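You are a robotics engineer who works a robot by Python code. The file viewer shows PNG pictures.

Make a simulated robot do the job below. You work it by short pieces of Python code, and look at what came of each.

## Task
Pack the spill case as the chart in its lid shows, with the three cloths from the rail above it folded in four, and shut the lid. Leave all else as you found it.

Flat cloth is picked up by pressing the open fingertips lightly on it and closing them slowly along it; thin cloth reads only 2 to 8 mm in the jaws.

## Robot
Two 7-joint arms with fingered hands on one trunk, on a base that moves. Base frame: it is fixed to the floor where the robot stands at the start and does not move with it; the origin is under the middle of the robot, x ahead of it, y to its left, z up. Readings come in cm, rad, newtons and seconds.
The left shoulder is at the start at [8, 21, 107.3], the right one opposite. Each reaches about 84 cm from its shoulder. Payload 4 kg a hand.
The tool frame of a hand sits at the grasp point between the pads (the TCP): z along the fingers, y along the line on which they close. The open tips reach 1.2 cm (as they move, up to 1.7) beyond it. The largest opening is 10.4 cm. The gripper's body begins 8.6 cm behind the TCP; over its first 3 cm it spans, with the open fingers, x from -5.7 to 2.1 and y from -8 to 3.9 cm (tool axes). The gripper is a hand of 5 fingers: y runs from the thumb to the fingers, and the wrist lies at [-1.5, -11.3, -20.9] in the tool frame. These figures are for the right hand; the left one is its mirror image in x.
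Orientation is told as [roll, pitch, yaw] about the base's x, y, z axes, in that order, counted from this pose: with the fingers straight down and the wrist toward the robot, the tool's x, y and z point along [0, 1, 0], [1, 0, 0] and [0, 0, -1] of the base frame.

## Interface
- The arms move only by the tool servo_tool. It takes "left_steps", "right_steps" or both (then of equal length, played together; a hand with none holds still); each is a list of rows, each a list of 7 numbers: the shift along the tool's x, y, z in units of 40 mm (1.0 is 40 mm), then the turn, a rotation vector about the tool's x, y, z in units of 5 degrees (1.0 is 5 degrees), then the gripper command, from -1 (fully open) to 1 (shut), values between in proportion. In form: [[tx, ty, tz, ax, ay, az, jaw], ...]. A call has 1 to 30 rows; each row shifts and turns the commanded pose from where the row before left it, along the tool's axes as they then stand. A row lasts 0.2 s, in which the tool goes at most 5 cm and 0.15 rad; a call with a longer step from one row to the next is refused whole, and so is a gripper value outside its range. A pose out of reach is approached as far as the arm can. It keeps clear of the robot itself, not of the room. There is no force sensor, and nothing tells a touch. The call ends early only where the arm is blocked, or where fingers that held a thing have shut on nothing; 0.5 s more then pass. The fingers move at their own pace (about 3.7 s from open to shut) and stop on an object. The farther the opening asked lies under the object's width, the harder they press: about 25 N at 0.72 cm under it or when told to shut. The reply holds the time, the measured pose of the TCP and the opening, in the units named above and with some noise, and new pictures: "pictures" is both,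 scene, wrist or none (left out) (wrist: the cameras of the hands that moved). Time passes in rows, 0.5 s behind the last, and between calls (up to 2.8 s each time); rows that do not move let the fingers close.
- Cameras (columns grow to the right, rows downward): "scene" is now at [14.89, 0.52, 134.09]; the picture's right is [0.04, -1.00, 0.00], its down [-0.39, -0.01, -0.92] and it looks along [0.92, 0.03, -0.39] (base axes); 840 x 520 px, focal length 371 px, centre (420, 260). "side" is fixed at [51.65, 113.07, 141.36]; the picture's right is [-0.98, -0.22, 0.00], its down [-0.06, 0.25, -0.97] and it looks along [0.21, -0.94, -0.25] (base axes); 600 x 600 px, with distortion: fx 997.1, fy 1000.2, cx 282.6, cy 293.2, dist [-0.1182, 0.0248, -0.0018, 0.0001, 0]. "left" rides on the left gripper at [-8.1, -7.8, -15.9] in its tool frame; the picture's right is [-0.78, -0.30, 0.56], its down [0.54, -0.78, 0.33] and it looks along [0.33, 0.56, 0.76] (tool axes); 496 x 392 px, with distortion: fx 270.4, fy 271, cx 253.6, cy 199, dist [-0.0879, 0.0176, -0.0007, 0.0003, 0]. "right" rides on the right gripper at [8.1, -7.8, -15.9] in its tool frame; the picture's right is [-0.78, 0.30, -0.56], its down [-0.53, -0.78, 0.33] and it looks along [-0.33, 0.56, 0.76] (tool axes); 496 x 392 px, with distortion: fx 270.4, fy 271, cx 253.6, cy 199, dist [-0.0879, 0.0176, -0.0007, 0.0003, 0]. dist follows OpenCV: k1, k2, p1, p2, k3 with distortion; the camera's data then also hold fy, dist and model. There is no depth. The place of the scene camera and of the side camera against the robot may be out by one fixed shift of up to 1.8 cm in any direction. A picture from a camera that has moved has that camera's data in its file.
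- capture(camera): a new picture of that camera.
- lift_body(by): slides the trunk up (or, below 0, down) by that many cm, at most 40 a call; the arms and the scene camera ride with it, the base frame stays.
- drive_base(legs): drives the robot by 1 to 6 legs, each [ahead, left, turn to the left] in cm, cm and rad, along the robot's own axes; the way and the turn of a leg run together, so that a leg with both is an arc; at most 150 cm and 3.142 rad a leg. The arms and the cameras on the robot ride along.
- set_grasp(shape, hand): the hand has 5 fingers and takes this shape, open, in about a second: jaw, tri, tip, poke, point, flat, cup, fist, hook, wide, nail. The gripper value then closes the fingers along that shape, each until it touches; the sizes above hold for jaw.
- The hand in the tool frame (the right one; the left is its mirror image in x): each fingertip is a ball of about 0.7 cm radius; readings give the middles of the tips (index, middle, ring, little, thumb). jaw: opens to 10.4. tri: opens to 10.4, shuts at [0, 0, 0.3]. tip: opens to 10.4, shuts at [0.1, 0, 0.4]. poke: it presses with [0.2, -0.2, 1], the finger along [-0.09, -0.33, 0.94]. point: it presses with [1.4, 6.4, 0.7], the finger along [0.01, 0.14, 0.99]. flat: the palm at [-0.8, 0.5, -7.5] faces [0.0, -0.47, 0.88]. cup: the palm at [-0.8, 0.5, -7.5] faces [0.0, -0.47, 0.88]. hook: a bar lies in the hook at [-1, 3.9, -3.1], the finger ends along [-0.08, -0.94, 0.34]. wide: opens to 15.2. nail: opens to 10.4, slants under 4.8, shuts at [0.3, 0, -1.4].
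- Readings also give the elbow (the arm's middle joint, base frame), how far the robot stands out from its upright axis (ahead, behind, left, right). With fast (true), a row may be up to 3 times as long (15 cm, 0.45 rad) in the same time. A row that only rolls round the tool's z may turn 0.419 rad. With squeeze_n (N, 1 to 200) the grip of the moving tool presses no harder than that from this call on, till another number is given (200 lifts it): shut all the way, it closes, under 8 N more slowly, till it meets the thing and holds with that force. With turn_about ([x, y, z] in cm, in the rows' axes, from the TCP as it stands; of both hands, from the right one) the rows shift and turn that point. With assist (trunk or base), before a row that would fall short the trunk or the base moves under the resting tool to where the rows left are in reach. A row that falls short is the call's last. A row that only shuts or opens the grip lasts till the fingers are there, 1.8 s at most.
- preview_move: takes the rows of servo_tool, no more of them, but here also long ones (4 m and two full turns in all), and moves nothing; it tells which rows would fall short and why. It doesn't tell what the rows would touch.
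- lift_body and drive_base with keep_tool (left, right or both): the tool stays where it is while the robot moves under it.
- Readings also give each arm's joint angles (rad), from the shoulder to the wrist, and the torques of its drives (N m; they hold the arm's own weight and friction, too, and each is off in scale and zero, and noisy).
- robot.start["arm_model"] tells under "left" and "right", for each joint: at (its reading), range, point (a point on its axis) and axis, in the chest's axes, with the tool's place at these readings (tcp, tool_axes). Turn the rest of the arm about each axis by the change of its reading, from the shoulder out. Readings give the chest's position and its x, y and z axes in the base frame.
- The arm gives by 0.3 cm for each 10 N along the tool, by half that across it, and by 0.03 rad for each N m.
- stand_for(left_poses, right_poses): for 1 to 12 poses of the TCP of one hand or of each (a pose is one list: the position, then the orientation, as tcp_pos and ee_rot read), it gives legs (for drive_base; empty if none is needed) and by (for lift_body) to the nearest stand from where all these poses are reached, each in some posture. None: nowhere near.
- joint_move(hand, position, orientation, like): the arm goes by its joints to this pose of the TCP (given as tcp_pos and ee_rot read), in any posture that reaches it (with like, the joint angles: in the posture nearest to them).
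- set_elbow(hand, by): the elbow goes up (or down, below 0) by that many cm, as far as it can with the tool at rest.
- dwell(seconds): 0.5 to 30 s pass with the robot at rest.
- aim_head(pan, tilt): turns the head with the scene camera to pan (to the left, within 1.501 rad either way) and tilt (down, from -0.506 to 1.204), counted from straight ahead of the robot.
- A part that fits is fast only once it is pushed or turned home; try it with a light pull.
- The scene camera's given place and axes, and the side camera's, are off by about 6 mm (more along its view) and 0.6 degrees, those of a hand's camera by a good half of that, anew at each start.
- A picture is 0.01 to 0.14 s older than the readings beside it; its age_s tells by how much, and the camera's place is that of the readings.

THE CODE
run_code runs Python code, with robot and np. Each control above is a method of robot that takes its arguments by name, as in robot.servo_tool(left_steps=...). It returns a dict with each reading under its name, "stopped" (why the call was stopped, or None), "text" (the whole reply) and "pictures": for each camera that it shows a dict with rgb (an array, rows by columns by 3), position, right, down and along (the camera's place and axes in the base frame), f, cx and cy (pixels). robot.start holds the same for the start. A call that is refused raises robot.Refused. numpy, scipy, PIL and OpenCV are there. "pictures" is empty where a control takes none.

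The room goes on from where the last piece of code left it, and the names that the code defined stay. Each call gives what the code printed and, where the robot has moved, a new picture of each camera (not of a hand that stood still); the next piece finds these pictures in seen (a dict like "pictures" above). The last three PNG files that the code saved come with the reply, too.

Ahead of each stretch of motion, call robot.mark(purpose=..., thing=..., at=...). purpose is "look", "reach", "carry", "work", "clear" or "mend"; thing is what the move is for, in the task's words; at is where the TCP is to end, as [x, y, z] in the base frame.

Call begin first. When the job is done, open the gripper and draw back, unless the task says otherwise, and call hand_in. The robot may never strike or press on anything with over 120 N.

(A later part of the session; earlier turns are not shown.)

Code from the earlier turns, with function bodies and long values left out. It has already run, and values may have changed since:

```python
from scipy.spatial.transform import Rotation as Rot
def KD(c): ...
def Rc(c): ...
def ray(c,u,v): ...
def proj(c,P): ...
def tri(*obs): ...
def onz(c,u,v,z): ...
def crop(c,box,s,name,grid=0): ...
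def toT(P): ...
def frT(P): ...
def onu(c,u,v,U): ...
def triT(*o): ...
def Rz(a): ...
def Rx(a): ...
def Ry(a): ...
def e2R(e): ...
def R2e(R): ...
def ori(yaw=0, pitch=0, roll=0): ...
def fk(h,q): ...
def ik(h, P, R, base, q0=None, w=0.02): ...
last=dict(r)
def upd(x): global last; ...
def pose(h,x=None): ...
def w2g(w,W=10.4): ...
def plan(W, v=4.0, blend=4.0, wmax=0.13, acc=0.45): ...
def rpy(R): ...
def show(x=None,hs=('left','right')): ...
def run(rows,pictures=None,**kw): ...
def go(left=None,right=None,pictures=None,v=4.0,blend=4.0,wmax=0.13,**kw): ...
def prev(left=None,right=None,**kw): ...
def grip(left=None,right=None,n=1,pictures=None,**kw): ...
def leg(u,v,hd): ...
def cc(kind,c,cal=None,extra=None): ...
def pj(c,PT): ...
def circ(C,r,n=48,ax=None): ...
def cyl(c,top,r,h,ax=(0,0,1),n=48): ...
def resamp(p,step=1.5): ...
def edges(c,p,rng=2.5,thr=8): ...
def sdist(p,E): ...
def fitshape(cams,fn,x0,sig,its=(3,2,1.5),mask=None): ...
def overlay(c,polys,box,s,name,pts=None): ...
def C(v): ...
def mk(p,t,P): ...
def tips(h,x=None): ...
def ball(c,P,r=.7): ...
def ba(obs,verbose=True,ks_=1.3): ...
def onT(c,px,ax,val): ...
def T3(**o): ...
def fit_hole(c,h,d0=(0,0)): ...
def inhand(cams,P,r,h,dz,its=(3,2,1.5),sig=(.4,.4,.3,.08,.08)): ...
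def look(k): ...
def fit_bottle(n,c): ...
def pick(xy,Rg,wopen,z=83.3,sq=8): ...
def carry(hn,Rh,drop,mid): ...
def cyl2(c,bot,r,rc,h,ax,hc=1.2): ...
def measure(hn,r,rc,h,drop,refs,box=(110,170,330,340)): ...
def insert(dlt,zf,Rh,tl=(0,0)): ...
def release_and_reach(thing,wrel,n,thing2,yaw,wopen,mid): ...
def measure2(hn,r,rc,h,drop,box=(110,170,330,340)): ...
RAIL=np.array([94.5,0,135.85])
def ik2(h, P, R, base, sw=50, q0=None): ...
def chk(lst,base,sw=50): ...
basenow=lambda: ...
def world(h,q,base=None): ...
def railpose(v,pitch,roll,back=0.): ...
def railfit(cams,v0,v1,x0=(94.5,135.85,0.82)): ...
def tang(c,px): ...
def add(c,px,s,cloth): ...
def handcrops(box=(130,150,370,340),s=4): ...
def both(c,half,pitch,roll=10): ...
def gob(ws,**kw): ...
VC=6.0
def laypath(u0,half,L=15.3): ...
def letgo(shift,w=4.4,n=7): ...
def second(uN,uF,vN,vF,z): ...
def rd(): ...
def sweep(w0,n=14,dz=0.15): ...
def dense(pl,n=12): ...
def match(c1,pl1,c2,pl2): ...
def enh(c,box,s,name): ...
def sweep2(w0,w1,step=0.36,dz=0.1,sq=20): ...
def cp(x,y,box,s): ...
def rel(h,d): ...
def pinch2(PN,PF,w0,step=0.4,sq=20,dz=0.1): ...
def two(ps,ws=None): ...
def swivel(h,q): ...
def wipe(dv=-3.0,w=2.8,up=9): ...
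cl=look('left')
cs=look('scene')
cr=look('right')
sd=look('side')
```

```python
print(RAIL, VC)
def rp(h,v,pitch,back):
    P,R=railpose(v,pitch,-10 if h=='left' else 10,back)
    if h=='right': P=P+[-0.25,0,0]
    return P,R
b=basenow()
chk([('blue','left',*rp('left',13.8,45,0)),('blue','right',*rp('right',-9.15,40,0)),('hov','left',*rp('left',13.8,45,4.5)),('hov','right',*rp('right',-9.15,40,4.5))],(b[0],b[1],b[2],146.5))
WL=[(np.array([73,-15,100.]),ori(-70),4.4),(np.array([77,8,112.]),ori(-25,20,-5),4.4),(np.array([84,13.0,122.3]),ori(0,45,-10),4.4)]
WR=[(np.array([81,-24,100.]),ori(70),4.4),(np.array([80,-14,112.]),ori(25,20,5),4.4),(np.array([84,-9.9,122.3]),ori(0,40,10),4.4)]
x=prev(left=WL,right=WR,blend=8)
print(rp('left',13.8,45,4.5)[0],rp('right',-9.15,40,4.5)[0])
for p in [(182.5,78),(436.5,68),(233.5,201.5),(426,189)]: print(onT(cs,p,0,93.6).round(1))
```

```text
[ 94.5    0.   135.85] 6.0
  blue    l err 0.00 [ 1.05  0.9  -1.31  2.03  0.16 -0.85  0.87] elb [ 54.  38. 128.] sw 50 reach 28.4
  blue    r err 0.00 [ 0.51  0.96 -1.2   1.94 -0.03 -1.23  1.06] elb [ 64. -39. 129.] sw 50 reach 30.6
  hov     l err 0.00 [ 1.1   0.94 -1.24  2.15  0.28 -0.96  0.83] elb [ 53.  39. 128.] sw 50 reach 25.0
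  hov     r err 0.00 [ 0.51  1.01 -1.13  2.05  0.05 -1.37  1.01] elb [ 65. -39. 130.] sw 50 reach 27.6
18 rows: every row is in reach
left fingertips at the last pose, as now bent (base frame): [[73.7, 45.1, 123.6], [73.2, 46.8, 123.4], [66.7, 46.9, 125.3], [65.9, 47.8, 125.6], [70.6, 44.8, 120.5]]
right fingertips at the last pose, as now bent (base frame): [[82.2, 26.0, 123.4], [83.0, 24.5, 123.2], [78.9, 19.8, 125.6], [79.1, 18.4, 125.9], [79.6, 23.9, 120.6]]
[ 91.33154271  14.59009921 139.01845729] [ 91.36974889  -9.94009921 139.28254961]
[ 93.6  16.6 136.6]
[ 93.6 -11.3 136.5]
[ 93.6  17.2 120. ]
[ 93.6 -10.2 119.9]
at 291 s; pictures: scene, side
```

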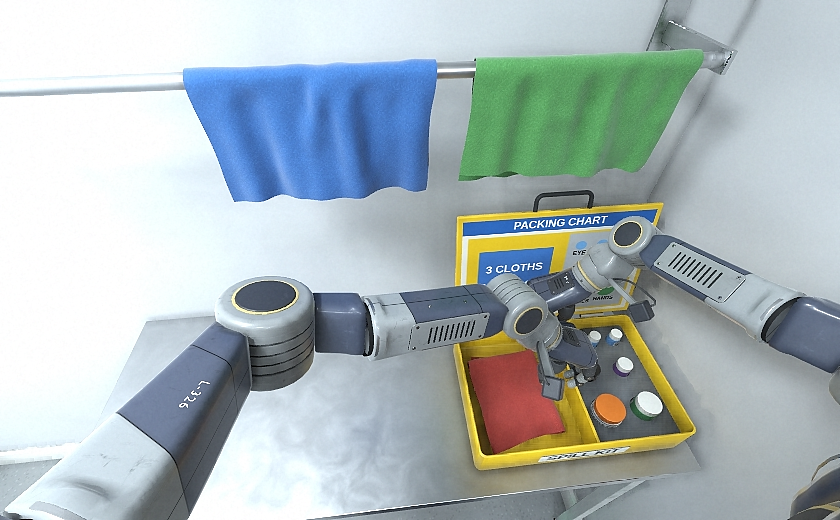

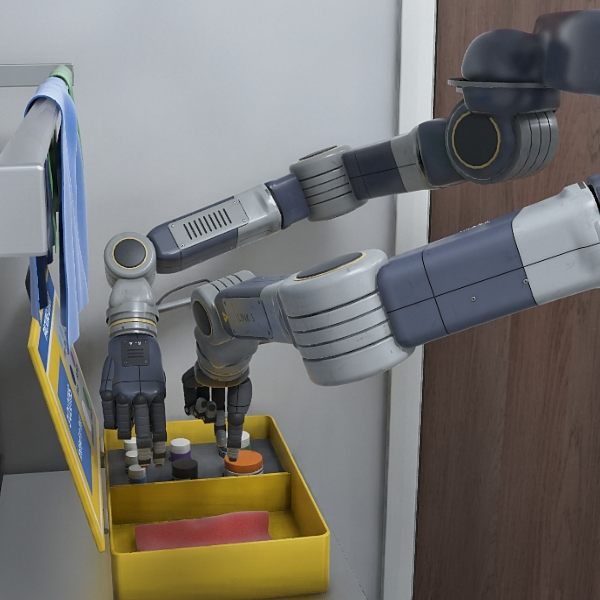

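```python
mk('reach','blue cloth',[91.3,14.8,139])
WL[-1]=(np.array([85,14.8,122.3]),ori(0,45,-10),4.4);WR[-1]=(np.array([85,-9.8,122.5]),ori(0,40,10),4.4)
x=go(left=WL,right=WR,blend=8)
if not x['stopped']:
    x=upd(robot.lift_body(by=146.5-last['chest position'][2]))
    x=go(left=[(*rp('left',14.0,45,4.5),4.4)],right=[(*rp('right',-9.0,40,4.5),4.4)],v=2.5)
show();print(tips('left')[[0,1,4]].round(1),tips('right')[[0,1,4]].round(1))
handcrops()
sd=look('side');crop(sd,(0,0,200,200),4,'c.png',grid=20)
```

```text
STOPPED stopped in row 12 (right hand): the arm was blocked; the commanded pose is now the measured one
time: 293.9
left_tcp_pos: [69.41, 29.99, 107.81]
left_ee_rot: [-0.028, -0.236, -0.316]
left_width: 4.35
left_shape: tri
left_fingertips: [[-0.91, 2.75, 0.39], [0.96, 2.91, 0.46], [2.47, -0.73, -5.54], [3.62, -0.84, -6.18], [0.03, -3.0, 0.29]]
left_joint angles: [0.922, 1.379, -1.688, 2.283, 0.749, -0.922, 0.85]
left_joint torques: [0.85, 7.47, 4.19, 1.74, -0.62, 0.71, 0.03]
left_elbow: [39.1, 62.5, 124.0]
right_tcp_pos: [80.67, 15.98, 107.51]
right_ee_rot: [0.023, -0.225, 1.155]
right_width: 4.22
right_shape: tri
right_fingertips: [[0.9, 2.82, 0.32], [-0.78, 2.82, 0.4], [-2.52, -0.71, -5.55], 
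STOPPED stopped in row 12 (right hand): the arm was blocked; the commanded pose is now the measured one
left T [ 75.61  -0.16 107.81] ypr [-41.6  13.5  -1.6] w 4.35 q [0.922, 1.379, -1.688, 2.283, 0.749, -0.922, 0.85] elb [ 61.  42. 124.]
right T [ 80.35 -17.5  107.51] ypr [42.7 12.9  1.3] w 4.22 q [1.19, 1.705, -1.829, 2.101, 1.326, -0.422, 0.318] elb [ 53. -53. 134.]
base [36.3 -4. ] -0.004 chest z 129.46 t 293.9
[[ 77.1  -2.7 108.1]
 [ 78.4  -1.4 108. ]
 [ 73.5   1.7 106.8]] [[ 81.8 -14.9 107.8]
 [ 83.  -16.1 107.7]
 [ 78.2 -19.5 106.6]]
at 294 s; pictures: scene, right, left, side, a.png, b.png, c.png
```

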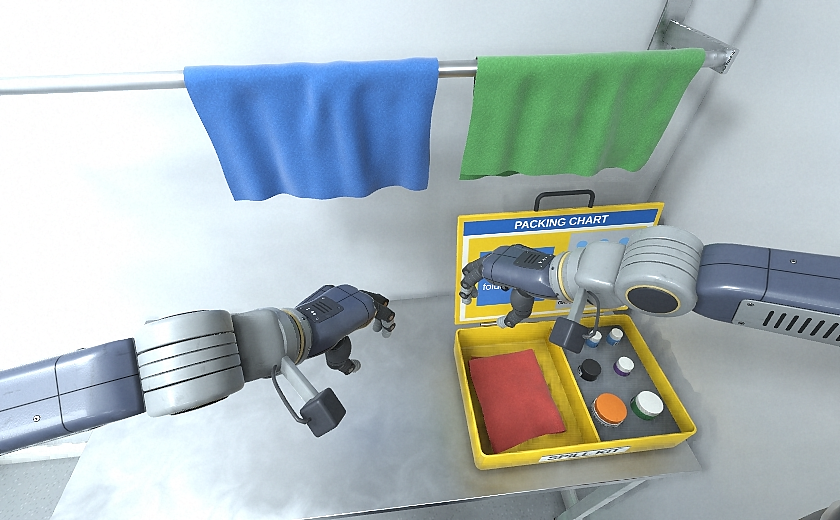

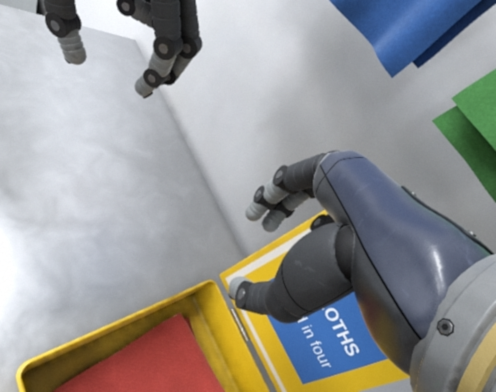

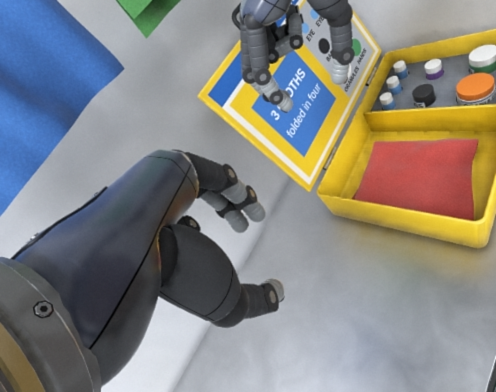

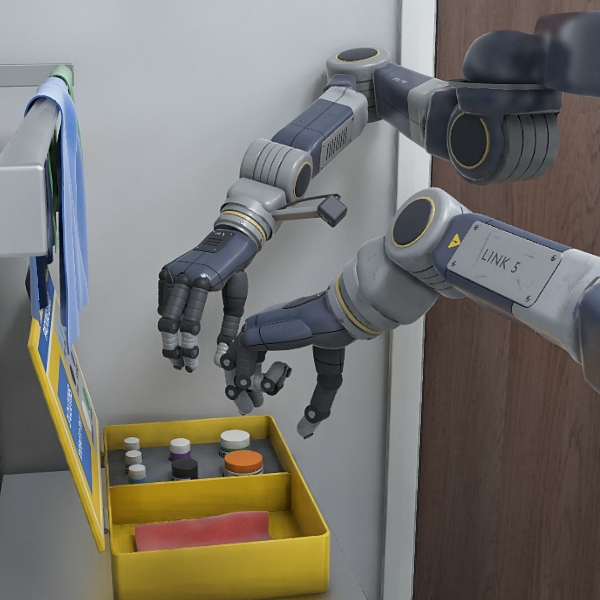

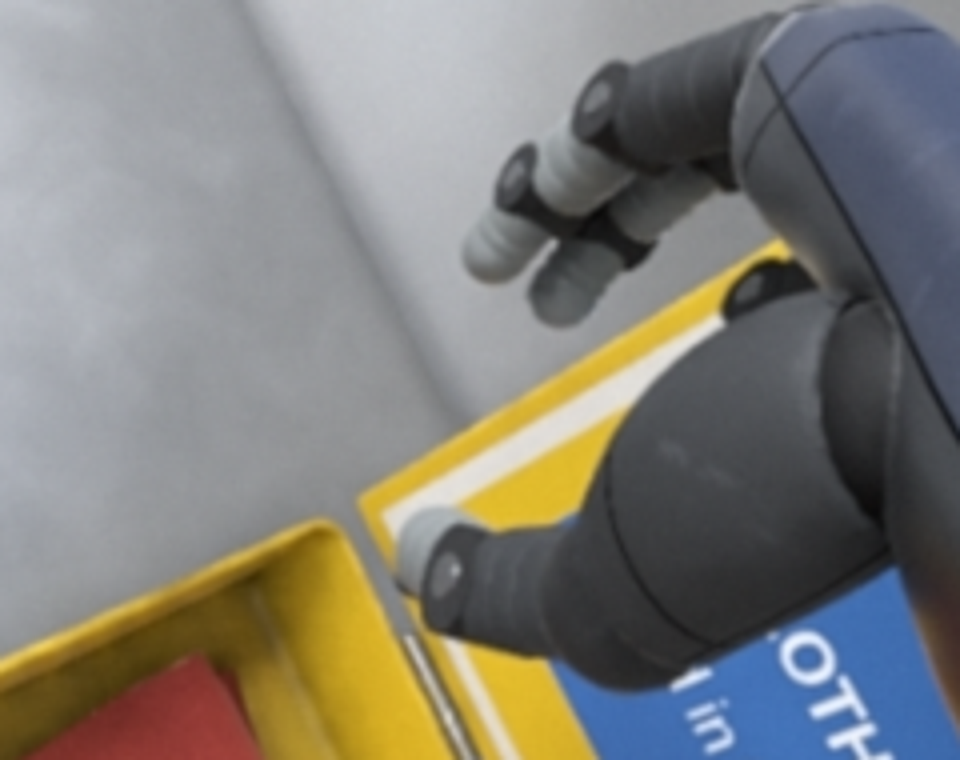

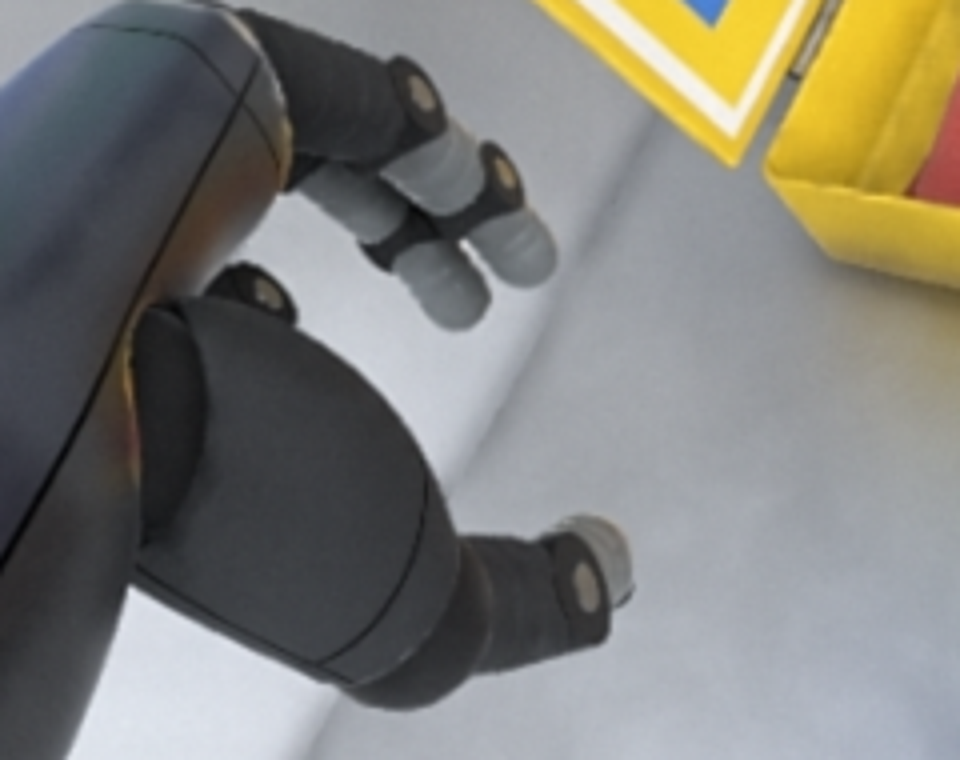

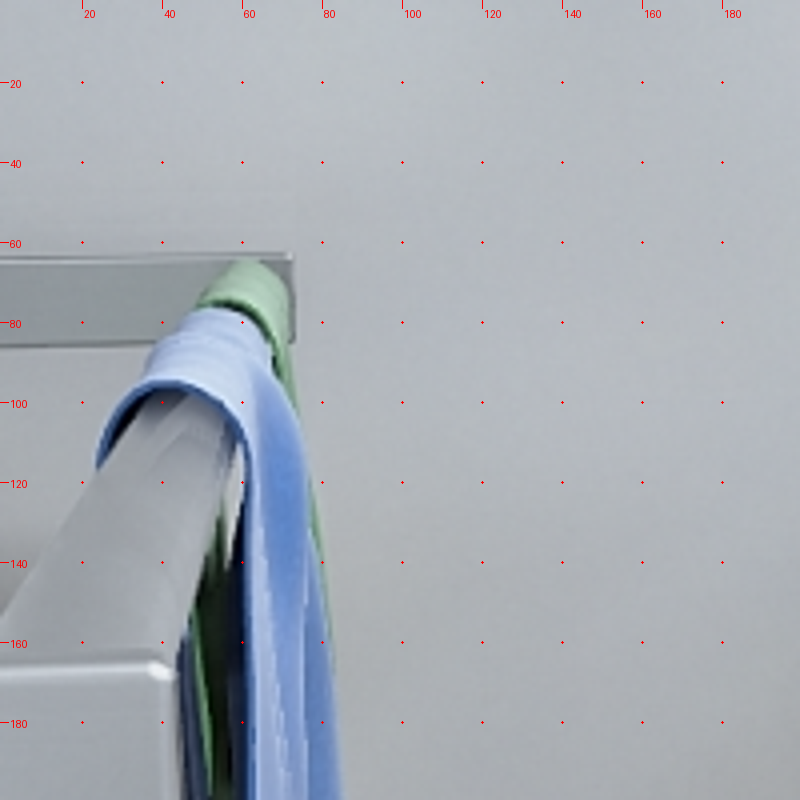

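```python
qR=np.array(last['right_joint angles']);qL=np.array(last['left_joint angles']);b=basenow()
print(swivel('right',qR),swivel('left',qL),world('right',qR)[2].round(1),toT(last['right_elbow']),last['right_joint torques'],last['stands out'])
PR0,RR0=pose('right')
for sw in (120,105,90,75,60,45):
    q,e,pts,s_=ik2('right',PR0,RR0,b,sw,q0=qR);print(sw,round(e,2),q.round(2),pts[3].round(1))
for cz in (129.5,138,146.5):
    for sw in (105,80,55):
        print('cz',cz,'sw',sw,[ik2('right',np.array(p,float),R,(b[0],b[1],b[2],cz),sw,q0=qR)[2][3].round(0).tolist() for p,R in [(PR0,RR0),([83,-12,110],ori(25,20,5)),([85,-9.8,cz-7],ori(0,40,10)),([91.3,-9.8,cz-7],ori(0,40,10))]])
```

```text
104.09198637527528 82.74980070989153 [[ 43.9 -25.1 136.5]
 [ 43.9 -25.1 129.5]
 [ 47.2 -33.4 130.7]
 [ 53.  -53.4 134. ]
 [ 57.2 -45.  131.3]
 [ 69.5 -29.7 125.5]
 [ 73.4 -26.  121.1]] [ 53.28855223 -53.2550486  134.        ] [1.23, 7.89, 4.62, 0.72, -0.31, 0.85, 0.05] [49.0, 27.0, 52.0, 56.0]
120 0.0 [ 1.09  1.93 -2.    2.08  1.28 -0.19  0.52] [ 55.1 -50.6 140.7]
105 0.0 [ 1.17  1.71 -1.84  2.08  1.34 -0.41  0.32] [ 53.7 -53.1 134.3]
90 0.0 [ 1.21  1.49 -1.71  2.08  1.3  -0.63  0.21] [ 52.5 -53.8 127.4]
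75 0.0 [ 1.23  1.27 -1.58  2.08  1.24 -0.84  0.11] [ 51.6 -52.8 120.5]
60 0.0 [ 1.21  1.04 -1.44  2.08  1.17 -1.05  0.01] [ 51.  -49.9 114.1]
45 0.0 [ 1.15  0.82 -1.27  2.08  1.08 -1.26 -0.1 ] [ 50.9 -45.6 108.6]
cz 129.5 sw 105 [[54.0, -53.0, 134.0], [60.0, -50.0, 135.0], [66.0, -44.0, 137.0], [66.0, -44.0, 137.0]]
cz 129.5 sw 80 [[52.0, -53.0, 123.0], [58.0, -51.0, 123.0], [67.0, -44.0, 125.0], [67.0, -44.0, 126.0]]
cz 129.5 sw 55 [[51.0, -49.0, 112.0], [56.0, -46.0, 112.0], [65.0, -40.0, 114.0], [65.0, -40.0, 115.0]]
cz 138 sw 105 [[56.0, -53.0, 138.0], [62.0, -49.0, 138.0], [66.0, -44.0, 146.0], [66.0, -44.0, 146.0]]
cz 138 sw 80 [[51.0, -52.0, 128.0], [57.0, -50.0, 128.0], [67.0, -44.0, 134.0], [67.0, -44.0, 134.0]]
cz 138 sw 55 [[47.0, -47.0, 118.0], [52.0, -46.0, 118.0], [65.0, -40.0, 123.0], [65.0, -40.0, 123.0]]
cz 146.5 sw 105 [[57.0, -52.0, 141.0], [63.0, -48.0, 141.0], [66.0, -44.0, 154.0], [66.0, -44.0, 154.0]]
cz 146.5 sw 80 [[50.0, -51.0, 133.0], [56.0, -49.0, 133.0], [67.0, -44.0, 142.0], [67.0, -44.0, 143.0]]
cz 146.5 sw 55 [[45.0, -46.0, 125.0], [49.0, -45.0, 125.0], [65.0, -40.0, 131.0], [65.0, -40.0, 132.0]]
at 294 s; pictures: none, as the robot has not moved
```

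```python
def elb(h,W,base=None,sws=None,n=4):
    base=base or basenow();q=np.array(last[h+'_joint angles']);sw0=swivel(h,q);P0,R0=pose(h);out=[]
    from scipy.spatial.transform import Slerp
    for sw in (sws or [sw0,90]):
        qq=q.copy();Pa,Ra=P0,R0;o=[]
        for P,R,_ in W:
            S=Slerp([0,1],Rot.from_matrix([Ra,R]))
            for t in np.linspace(0,1,n+1)[1:]:
                qq,e,pts,s_=ik2(h,Pa+(np.array(P)-Pa)*t,S(t).as_matrix(),base,sw,q0=qq);o.append(round(pts[3][1],1) if e<.3 else f'x{e:.1f}')
            Pa,Ra=np.array(P,float),R
        print(h,'sw',round(sw),'elbow v',[str(a) for a in o])
WL=[(np.array([79,8,111.]),ori(-22,22,-5),4.4),(np.array([85,14.8,122.3]),ori(0,45,-10),4.4)]
WR=[(np.array([83.5,-11,109.5]),ori(22,20,5),4.4),(np.array([85,-9.8,122.5]),ori(0,40,10),4.4)]
elb('right',WR)
x=prev(left=WL,right=WR,blend=4)
mk('reach','blue cloth',[91.3,14.8,139])
if 'every row is in reach' in x['text']:
    x=go(left=WL,right=WR,blend=4,v=3)
    show()
    if not x['stopped']:
        x=upd(robot.lift_body(by=146.5-last['chest position'][2]))
        x=go(left=[(*rp('left',14.0,45,4.5),4.4)],right=[(*rp('right',-9.0,40,4.5),4.4)],v=2.5)
show();print(tips('left')[[0,1,4]].round(1),tips('right')[[0,1,4]].round(1))
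handcrops()
sd=look('side');crop(sd,(0,0,200,200),4,'c.png',grid=20)
```

```text
right sw 104 elbow v ['-52.6', '-51.7', '-50.4', '-48.8', '-48.2', '-47.3', '-45.9', '-44.2']
right sw 90 elbow v ['-53.3', '-52.5', '-51.3', '-49.8', '-49.2', '-48.2', '-46.7', '-44.8']
9 rows: every row is in reach
left fingertips at the last pose, as now bent (base frame): [[74.4, 47.2, 124.1], [73.9, 48.9, 124.0], [67.0, 48.7, 125.3], [66.1, 49.7, 125.6], [70.3, 46.4, 120.0]]
right fingertips at the last pose, as now bent (base frame): [[83.5, 26.5, 124.1], [84.3, 25.1, 123.8], [79.7, 20.1, 125.8], [79.8, 18.8, 126.1], [79.8, 24.0, 120.3]]
left T [ 84.8   14.56 122.28] ypr [-0.3 45.3 -9.9] w 4.35 q [1.339, 1.143, -1.449, 2.403, 0.234, -0.984, 1.117] elb [ 49.  44. 117.]
right T [ 84.84  -9.94 122.45] ypr [ 0.2 40.1  9.5] w 4.22 q [0.623, 1.367, -1.405, 2.292, 0.176, -1.559, 1.433] elb [ 67. -44. 123.]
base [36.3 -4. ] -0.004 chest z 129.43 t 297.0
left T [ 91.3   14.8  139.04] ypr [-0.1 44.8 -9.8] w 4.35 q [1.18, 1.166, -1.395, 2.176, 0.241, -0.913, 1.101] elb [ 53.  43. 134.]
right T [ 91.4   -9.8  139.35] ypr [-0.2 40.1 10.1] w 4.22 q [0.63, 1.365, -1.396, 2.077, 0.187, -1.342, 1.393] elb [ 67. -44. 140.]
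base [36.3 -4. ] -0.004 chest z 146.54 t 301.0
[[ 93.4  13.8 140.8]
 [ 93.8  15.7 140.7]
 [ 89.4  14.8 136.7]] [[ 93.7  -8.9 141. ]
 [ 93.9 -10.5 140.8]
 [ 89.2  -9.8 137.2]]
at 301 s; pictures: scene, right, left, side, a.png, b.png, c.png
```

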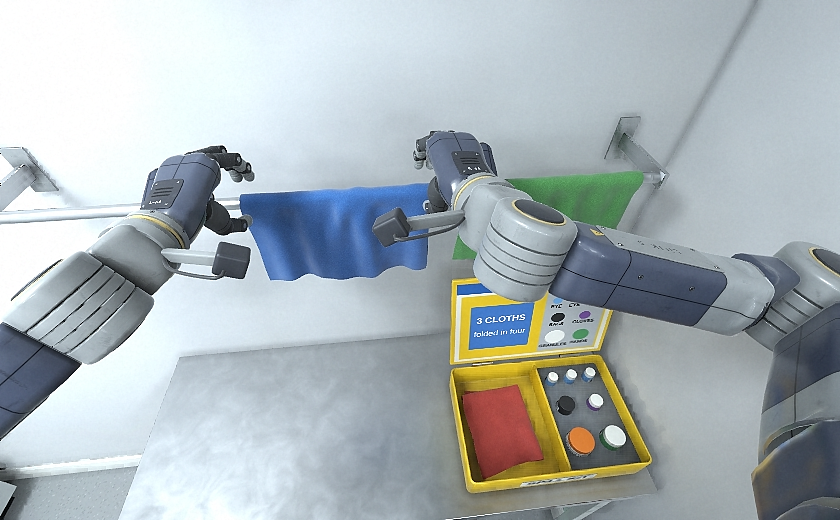

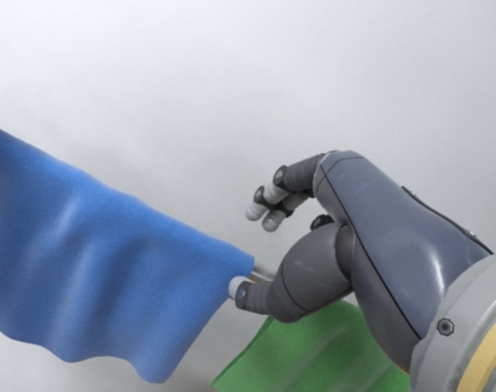

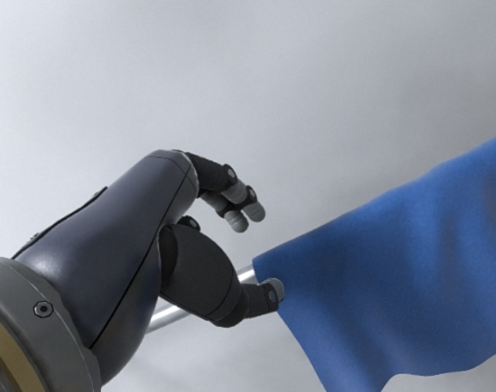

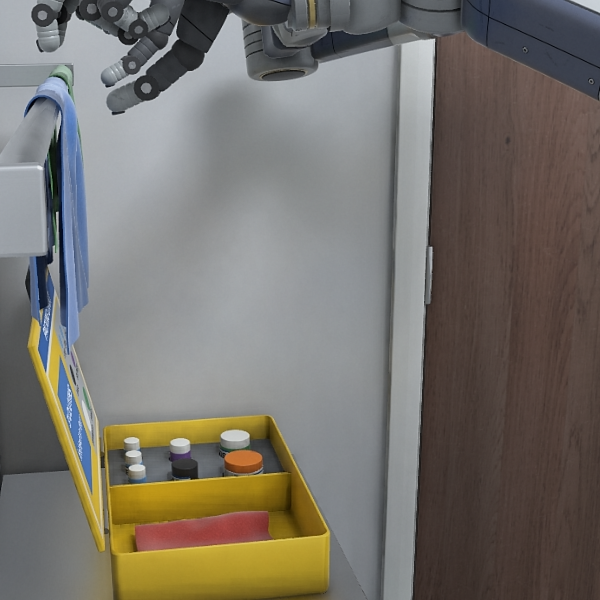

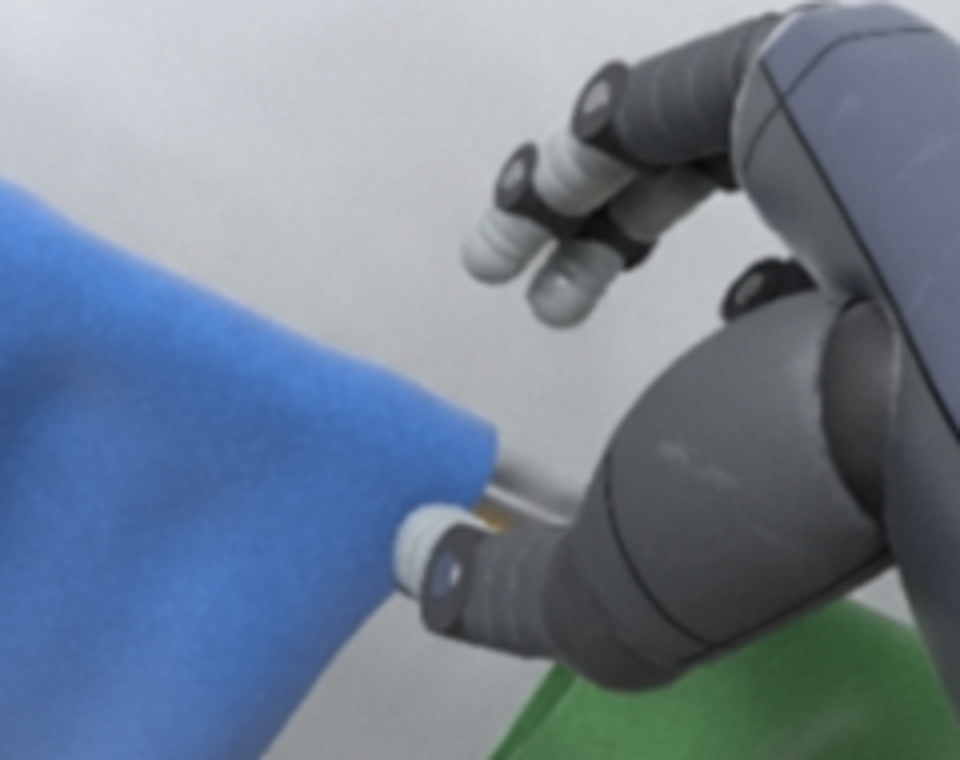

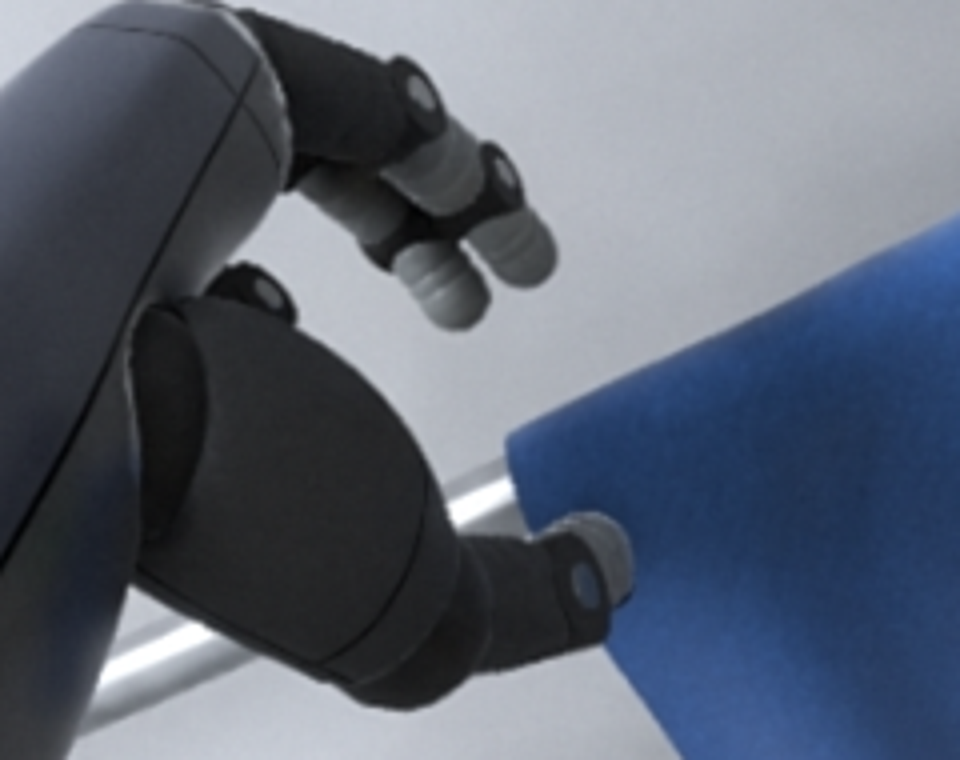

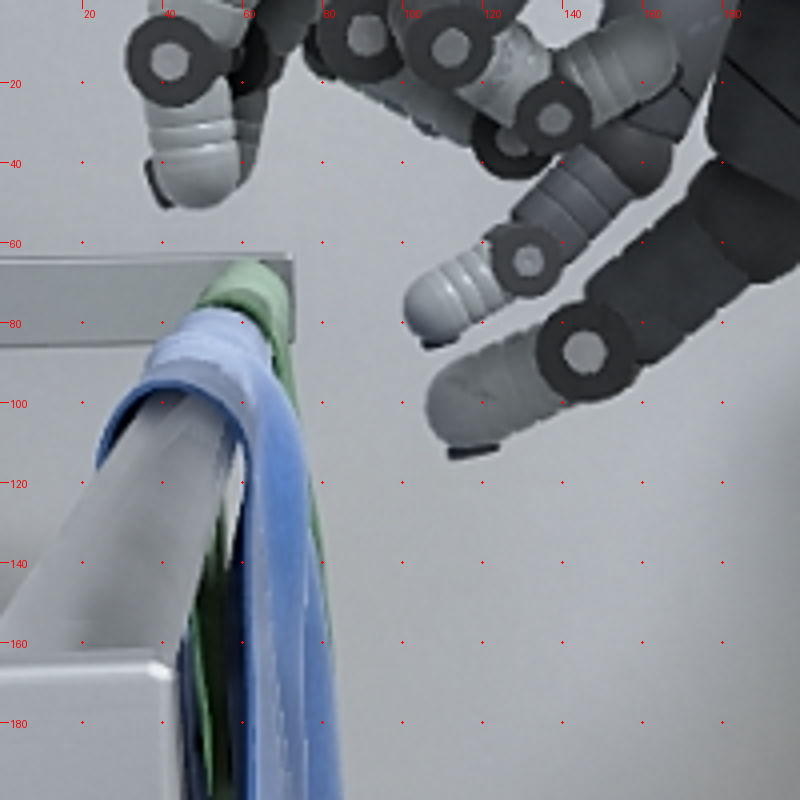

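```python
cl=look('left');cr=look('right')
print(onT(cr,(254,260),2,136.5).round(1),onT(cl,(253,263),2,136.5).round(1))
for c,nm,v0 in((cr,'a.png',-9),(cl,'b.png',14)):
    pts=[[94.5 if c is cl else 94.25,v,135.85] for v in (v0-6,v0-3,v0,v0+3,v0+6)]
    print(np.round([pj(c,np.array(p))[0] for p in pts],1).tolist())
print('rail seen left',onT(cl,(243,276),2,135.85).round(1),onT(cl,(160,320),2,135.85).round(1),'right',onT(cr,(262,274),2,135.85).round(1))
half=12.0;vc=2.5
path=[both([91,vc,145],half,25),both([82,4,148.5],half,20),both([78,VC,144],half,10)]
elb('right',[w[1] for w in path],sws=[105,90,70])
b=basenow();q=np.array(last['right_joint angles'])
for sw in (105,90,70):
    o=[]
    for w in [both([78,VC,127],half,10)]+laypath(69.5,12):
        q,e,pts,s_=ik2('right',w[1][0],w[1][1],(b[0],b[1],b[2],129.5),sw,q0=q);o.append((round(float(pts[3][1]),1),round(float(e),1)))
    print(sw,o)
```

```text
[ 95.4 -11.5 136.5] [ 95.3  16.9 136.5]
[[284.2, 288.1], [255.4, 274.9], [225.0, 260.7], [192.9, 245.5], [159.5, 229.4]]
[[352.6, 226.7], [318.6, 243.5], [286.1, 259.3], [255.1, 274.2], [225.8, 288.0]]
rail seen left [ 95.2  18.3 135.8] [ 94.2  27.4 135.8] right [ 94.9 -12.7 135.8]
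right sw 105 elbow v ['-44.1', '-44.1', '-43.9', '-43.6', '-43.6', '-43.5', '-43.3', '-43.0', '-42.5', '-42.1', '-41.5', '-41.0']
right sw 90 elbow v ['-44.6', '-44.4', '-44.0', '-43.6', '-43.4', '-43.0', '-42.5', '-41.8', '-41.2', '-40.7', '-40.1', '-39.6']
right sw 70 elbow v ['-42.7', '-42.2', '-41.6', '-41.0', '-40.5', '-39.8', '-38.9', '-37.7', '-37.1', '-36.5', '-36.0', '-35.6']
105 [(-41.0, 0.0), (-36.6, 0.0), (-34.6, 0.0), (-36.5, 0.0), (-37.1, 0.0), (-36.0, 0.0), (-34.4, 0.0), (-32.6, 0.0)]
90 [(-39.6, 0.0), (-38.0, 0.0), (-37.7, 0.0), (-39.2, 0.0), (-39.2, 0.0), (-37.9, 0.0), (-36.1, 0.0), (-34.0, 0.0)]
70 [(-35.6, 0.0), (-37.7, 0.0), (-39.7, 0.0), (-40.5, 0.0), (-39.8, 0.0), (-38.2, 0.0), (-36.3, 0.0), (-34.2, 0.0)]
at 301 s; pictures: none, as the robot has not moved
```

```python
mk('reach','blue cloth',[94.5,14.2,135.9])
x=go(left=[(*rp('left',14.2,45,0),4.4)],right=[(*rp('right',-9.1,40,0),4.4)],v=1.5)
mk('work','blue cloth',[92.4,14.7,138])
x=grip(left=0,right=0,squeeze_n=8);show()
print(x['left_fingertips'],x['right_fingertips'])
rows=[[0,0,-0.3/4,0,0,0,1]]*10
x=run({'left':rows,'right':rows});show()
handcrops()
sd=look('side');crop(sd,(0,0,200,400),3,'c.png',grid=20)
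```

```text
left T [ 94.54  14.16 135.86] ypr [-0.  44.9 -9.9] w 0.58 q [1.115, 1.086, -1.449, 2.053, 0.113, -0.831, 1.117] elb [ 54.  42. 132.]
right T [ 94.34  -9.11 135.86] ypr [ 0.3 40.  10. ] w 0.96 q [0.614, 1.295, -1.478, 1.967, 0.08, -1.225, 1.422] elb [ 66. -43. 138.]
base [36.3 -4. ] -0.004 chest z 146.53 t 305.1
[[-0.9, 1.38, 0.48], [0.95, 1.22, 0.68], [2.55, -0.66, -6.1], [3.58, -0.61, -6.71], [-0.05, -1.5, 0.35]] [[0.96, 1.49, 0.45], [-0.8, 1.44, 0.6], [-2.5, -0.77, -6.18], [-3.57, -0.76, -6.65], [0.04, -1.45, 0.28]]
left T [ 92.46  14.72 137.98] ypr [  0.1  45.2 -10. ] w 0.26 q [1.162, 1.143, -1.421, 2.133, 0.19, -0.874, 1.117] elb [ 53.  43. 134.]
right T [ 92.31  -9.62 138.17] ypr [ 0.3 40.  10. ] w 0.45 q [0.632, 1.344, -1.426, 2.044, 0.159, -1.295, 1.398] elb [ 66. -44. 139.]
base [36.3 -4. ] -0.004 chest z 146.44 t 307.7
at 309 s; pictures: scene, right, left, side, a.png, b.png, c.png
```

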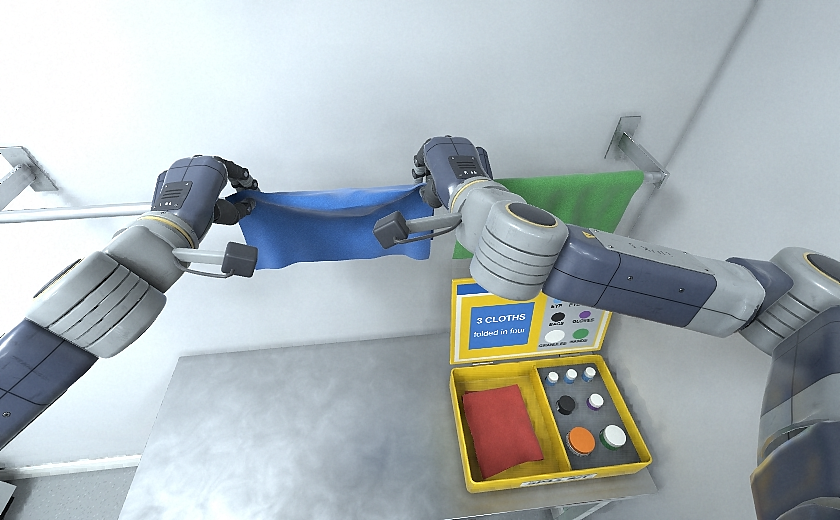

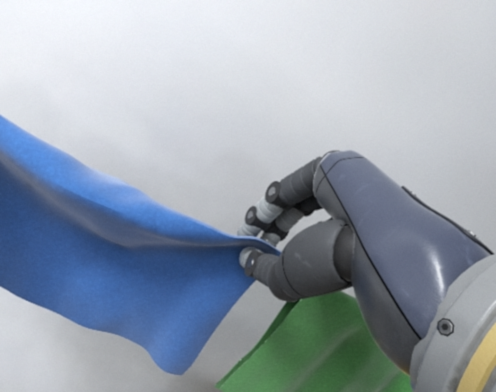

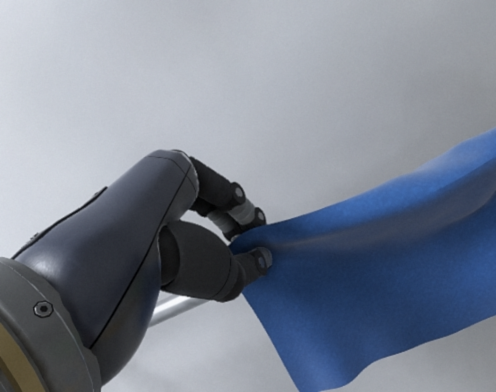

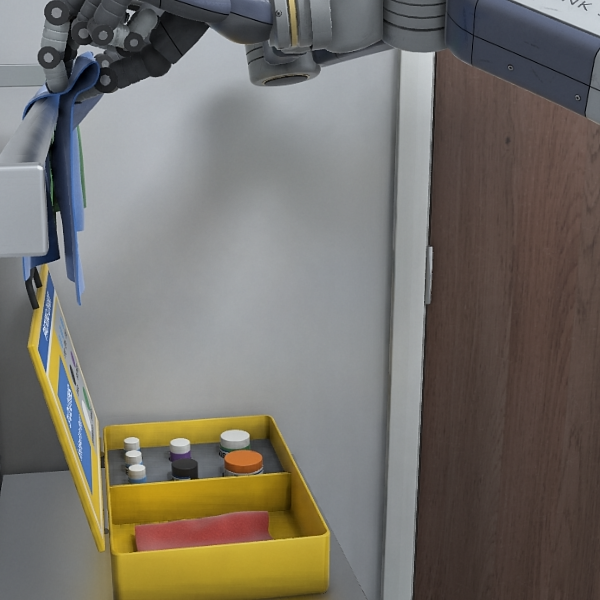

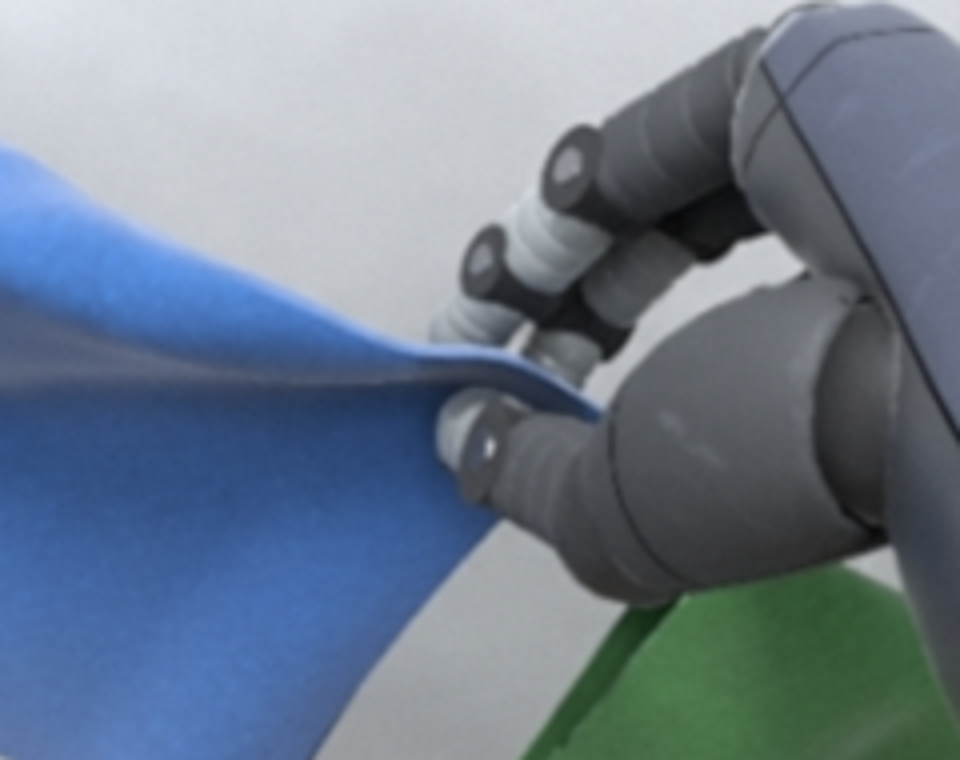

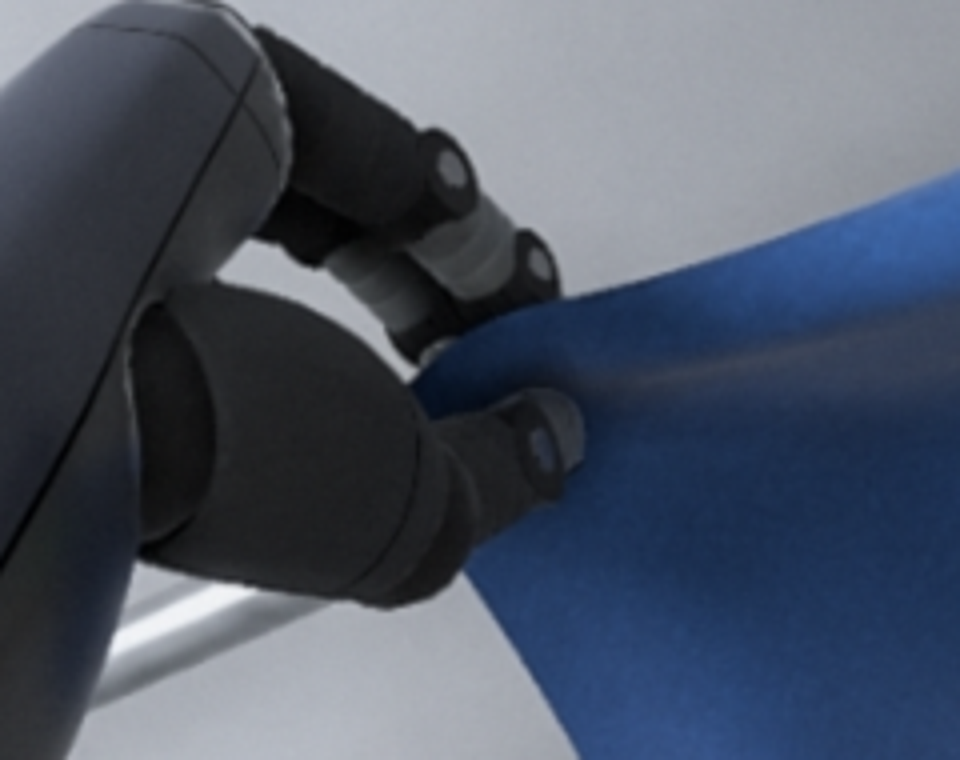

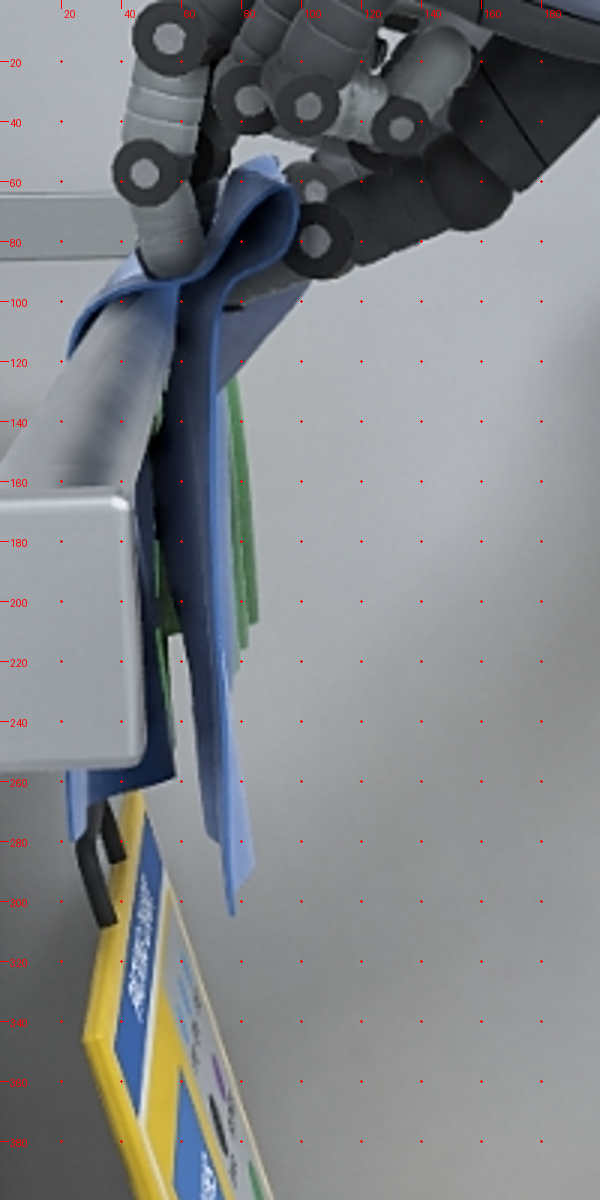

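```python
mk('carry','blue cloth',[76,18,127])
half=12.1
x=gob([both([90.5,2.8,144.5],half,30),both([81,4,148.5],half,20),both([76,VC,144],half,10)],squeeze_n=15,v=[2.0,2.5,2.5])
show()
if not x['stopped']: x=upd(robot.lift_body(by=-17))
show()
cs=look('scene');crop(cs,(130,100,560,420),2,'a.png',grid=20)
sd=look('side');crop(sd,(200,100,480,520),3,'c.png',grid=20)
```

```text
left T [ 76.    18.15 144.02] ypr [ -0.   10.  -10.2] w 0.16 q [1.367, 1.651, -0.789, 2.203, 1.567, -1.501, 0.939] elb [ 49.  47. 148.]
right T [ 76.01  -5.99 144.03] ypr [-0.3  9.9  9.9] w 0.22 q [0.436, 1.871, -1.016, 2.086, 1.26, -1.813, 1.618] elb [ 70. -39. 154.]
base [36.3 -4. ] -0.004 chest z 146.53 t 312.0
left T [ 75.93  18.14 127.09] ypr [ -0.   10.  -10.1] w 0.16 q [1.367, 1.66, -0.782, 2.196, 1.578, -1.503, 0.939] elb [ 49.  47. 131.]
right T [ 76.03  -6.06 127.13] ypr [-0.3  9.9  9.9] w 0.22 q [0.44, 1.88, -1.009, 2.077, 1.267, -1.813, 1.613] elb [ 70. -39. 137.]
base [36.3 -4. ] -0.004 chest z 129.28 t 314.7
at 315 s; pictures: scene, right, left, side, a.png, c.png
```

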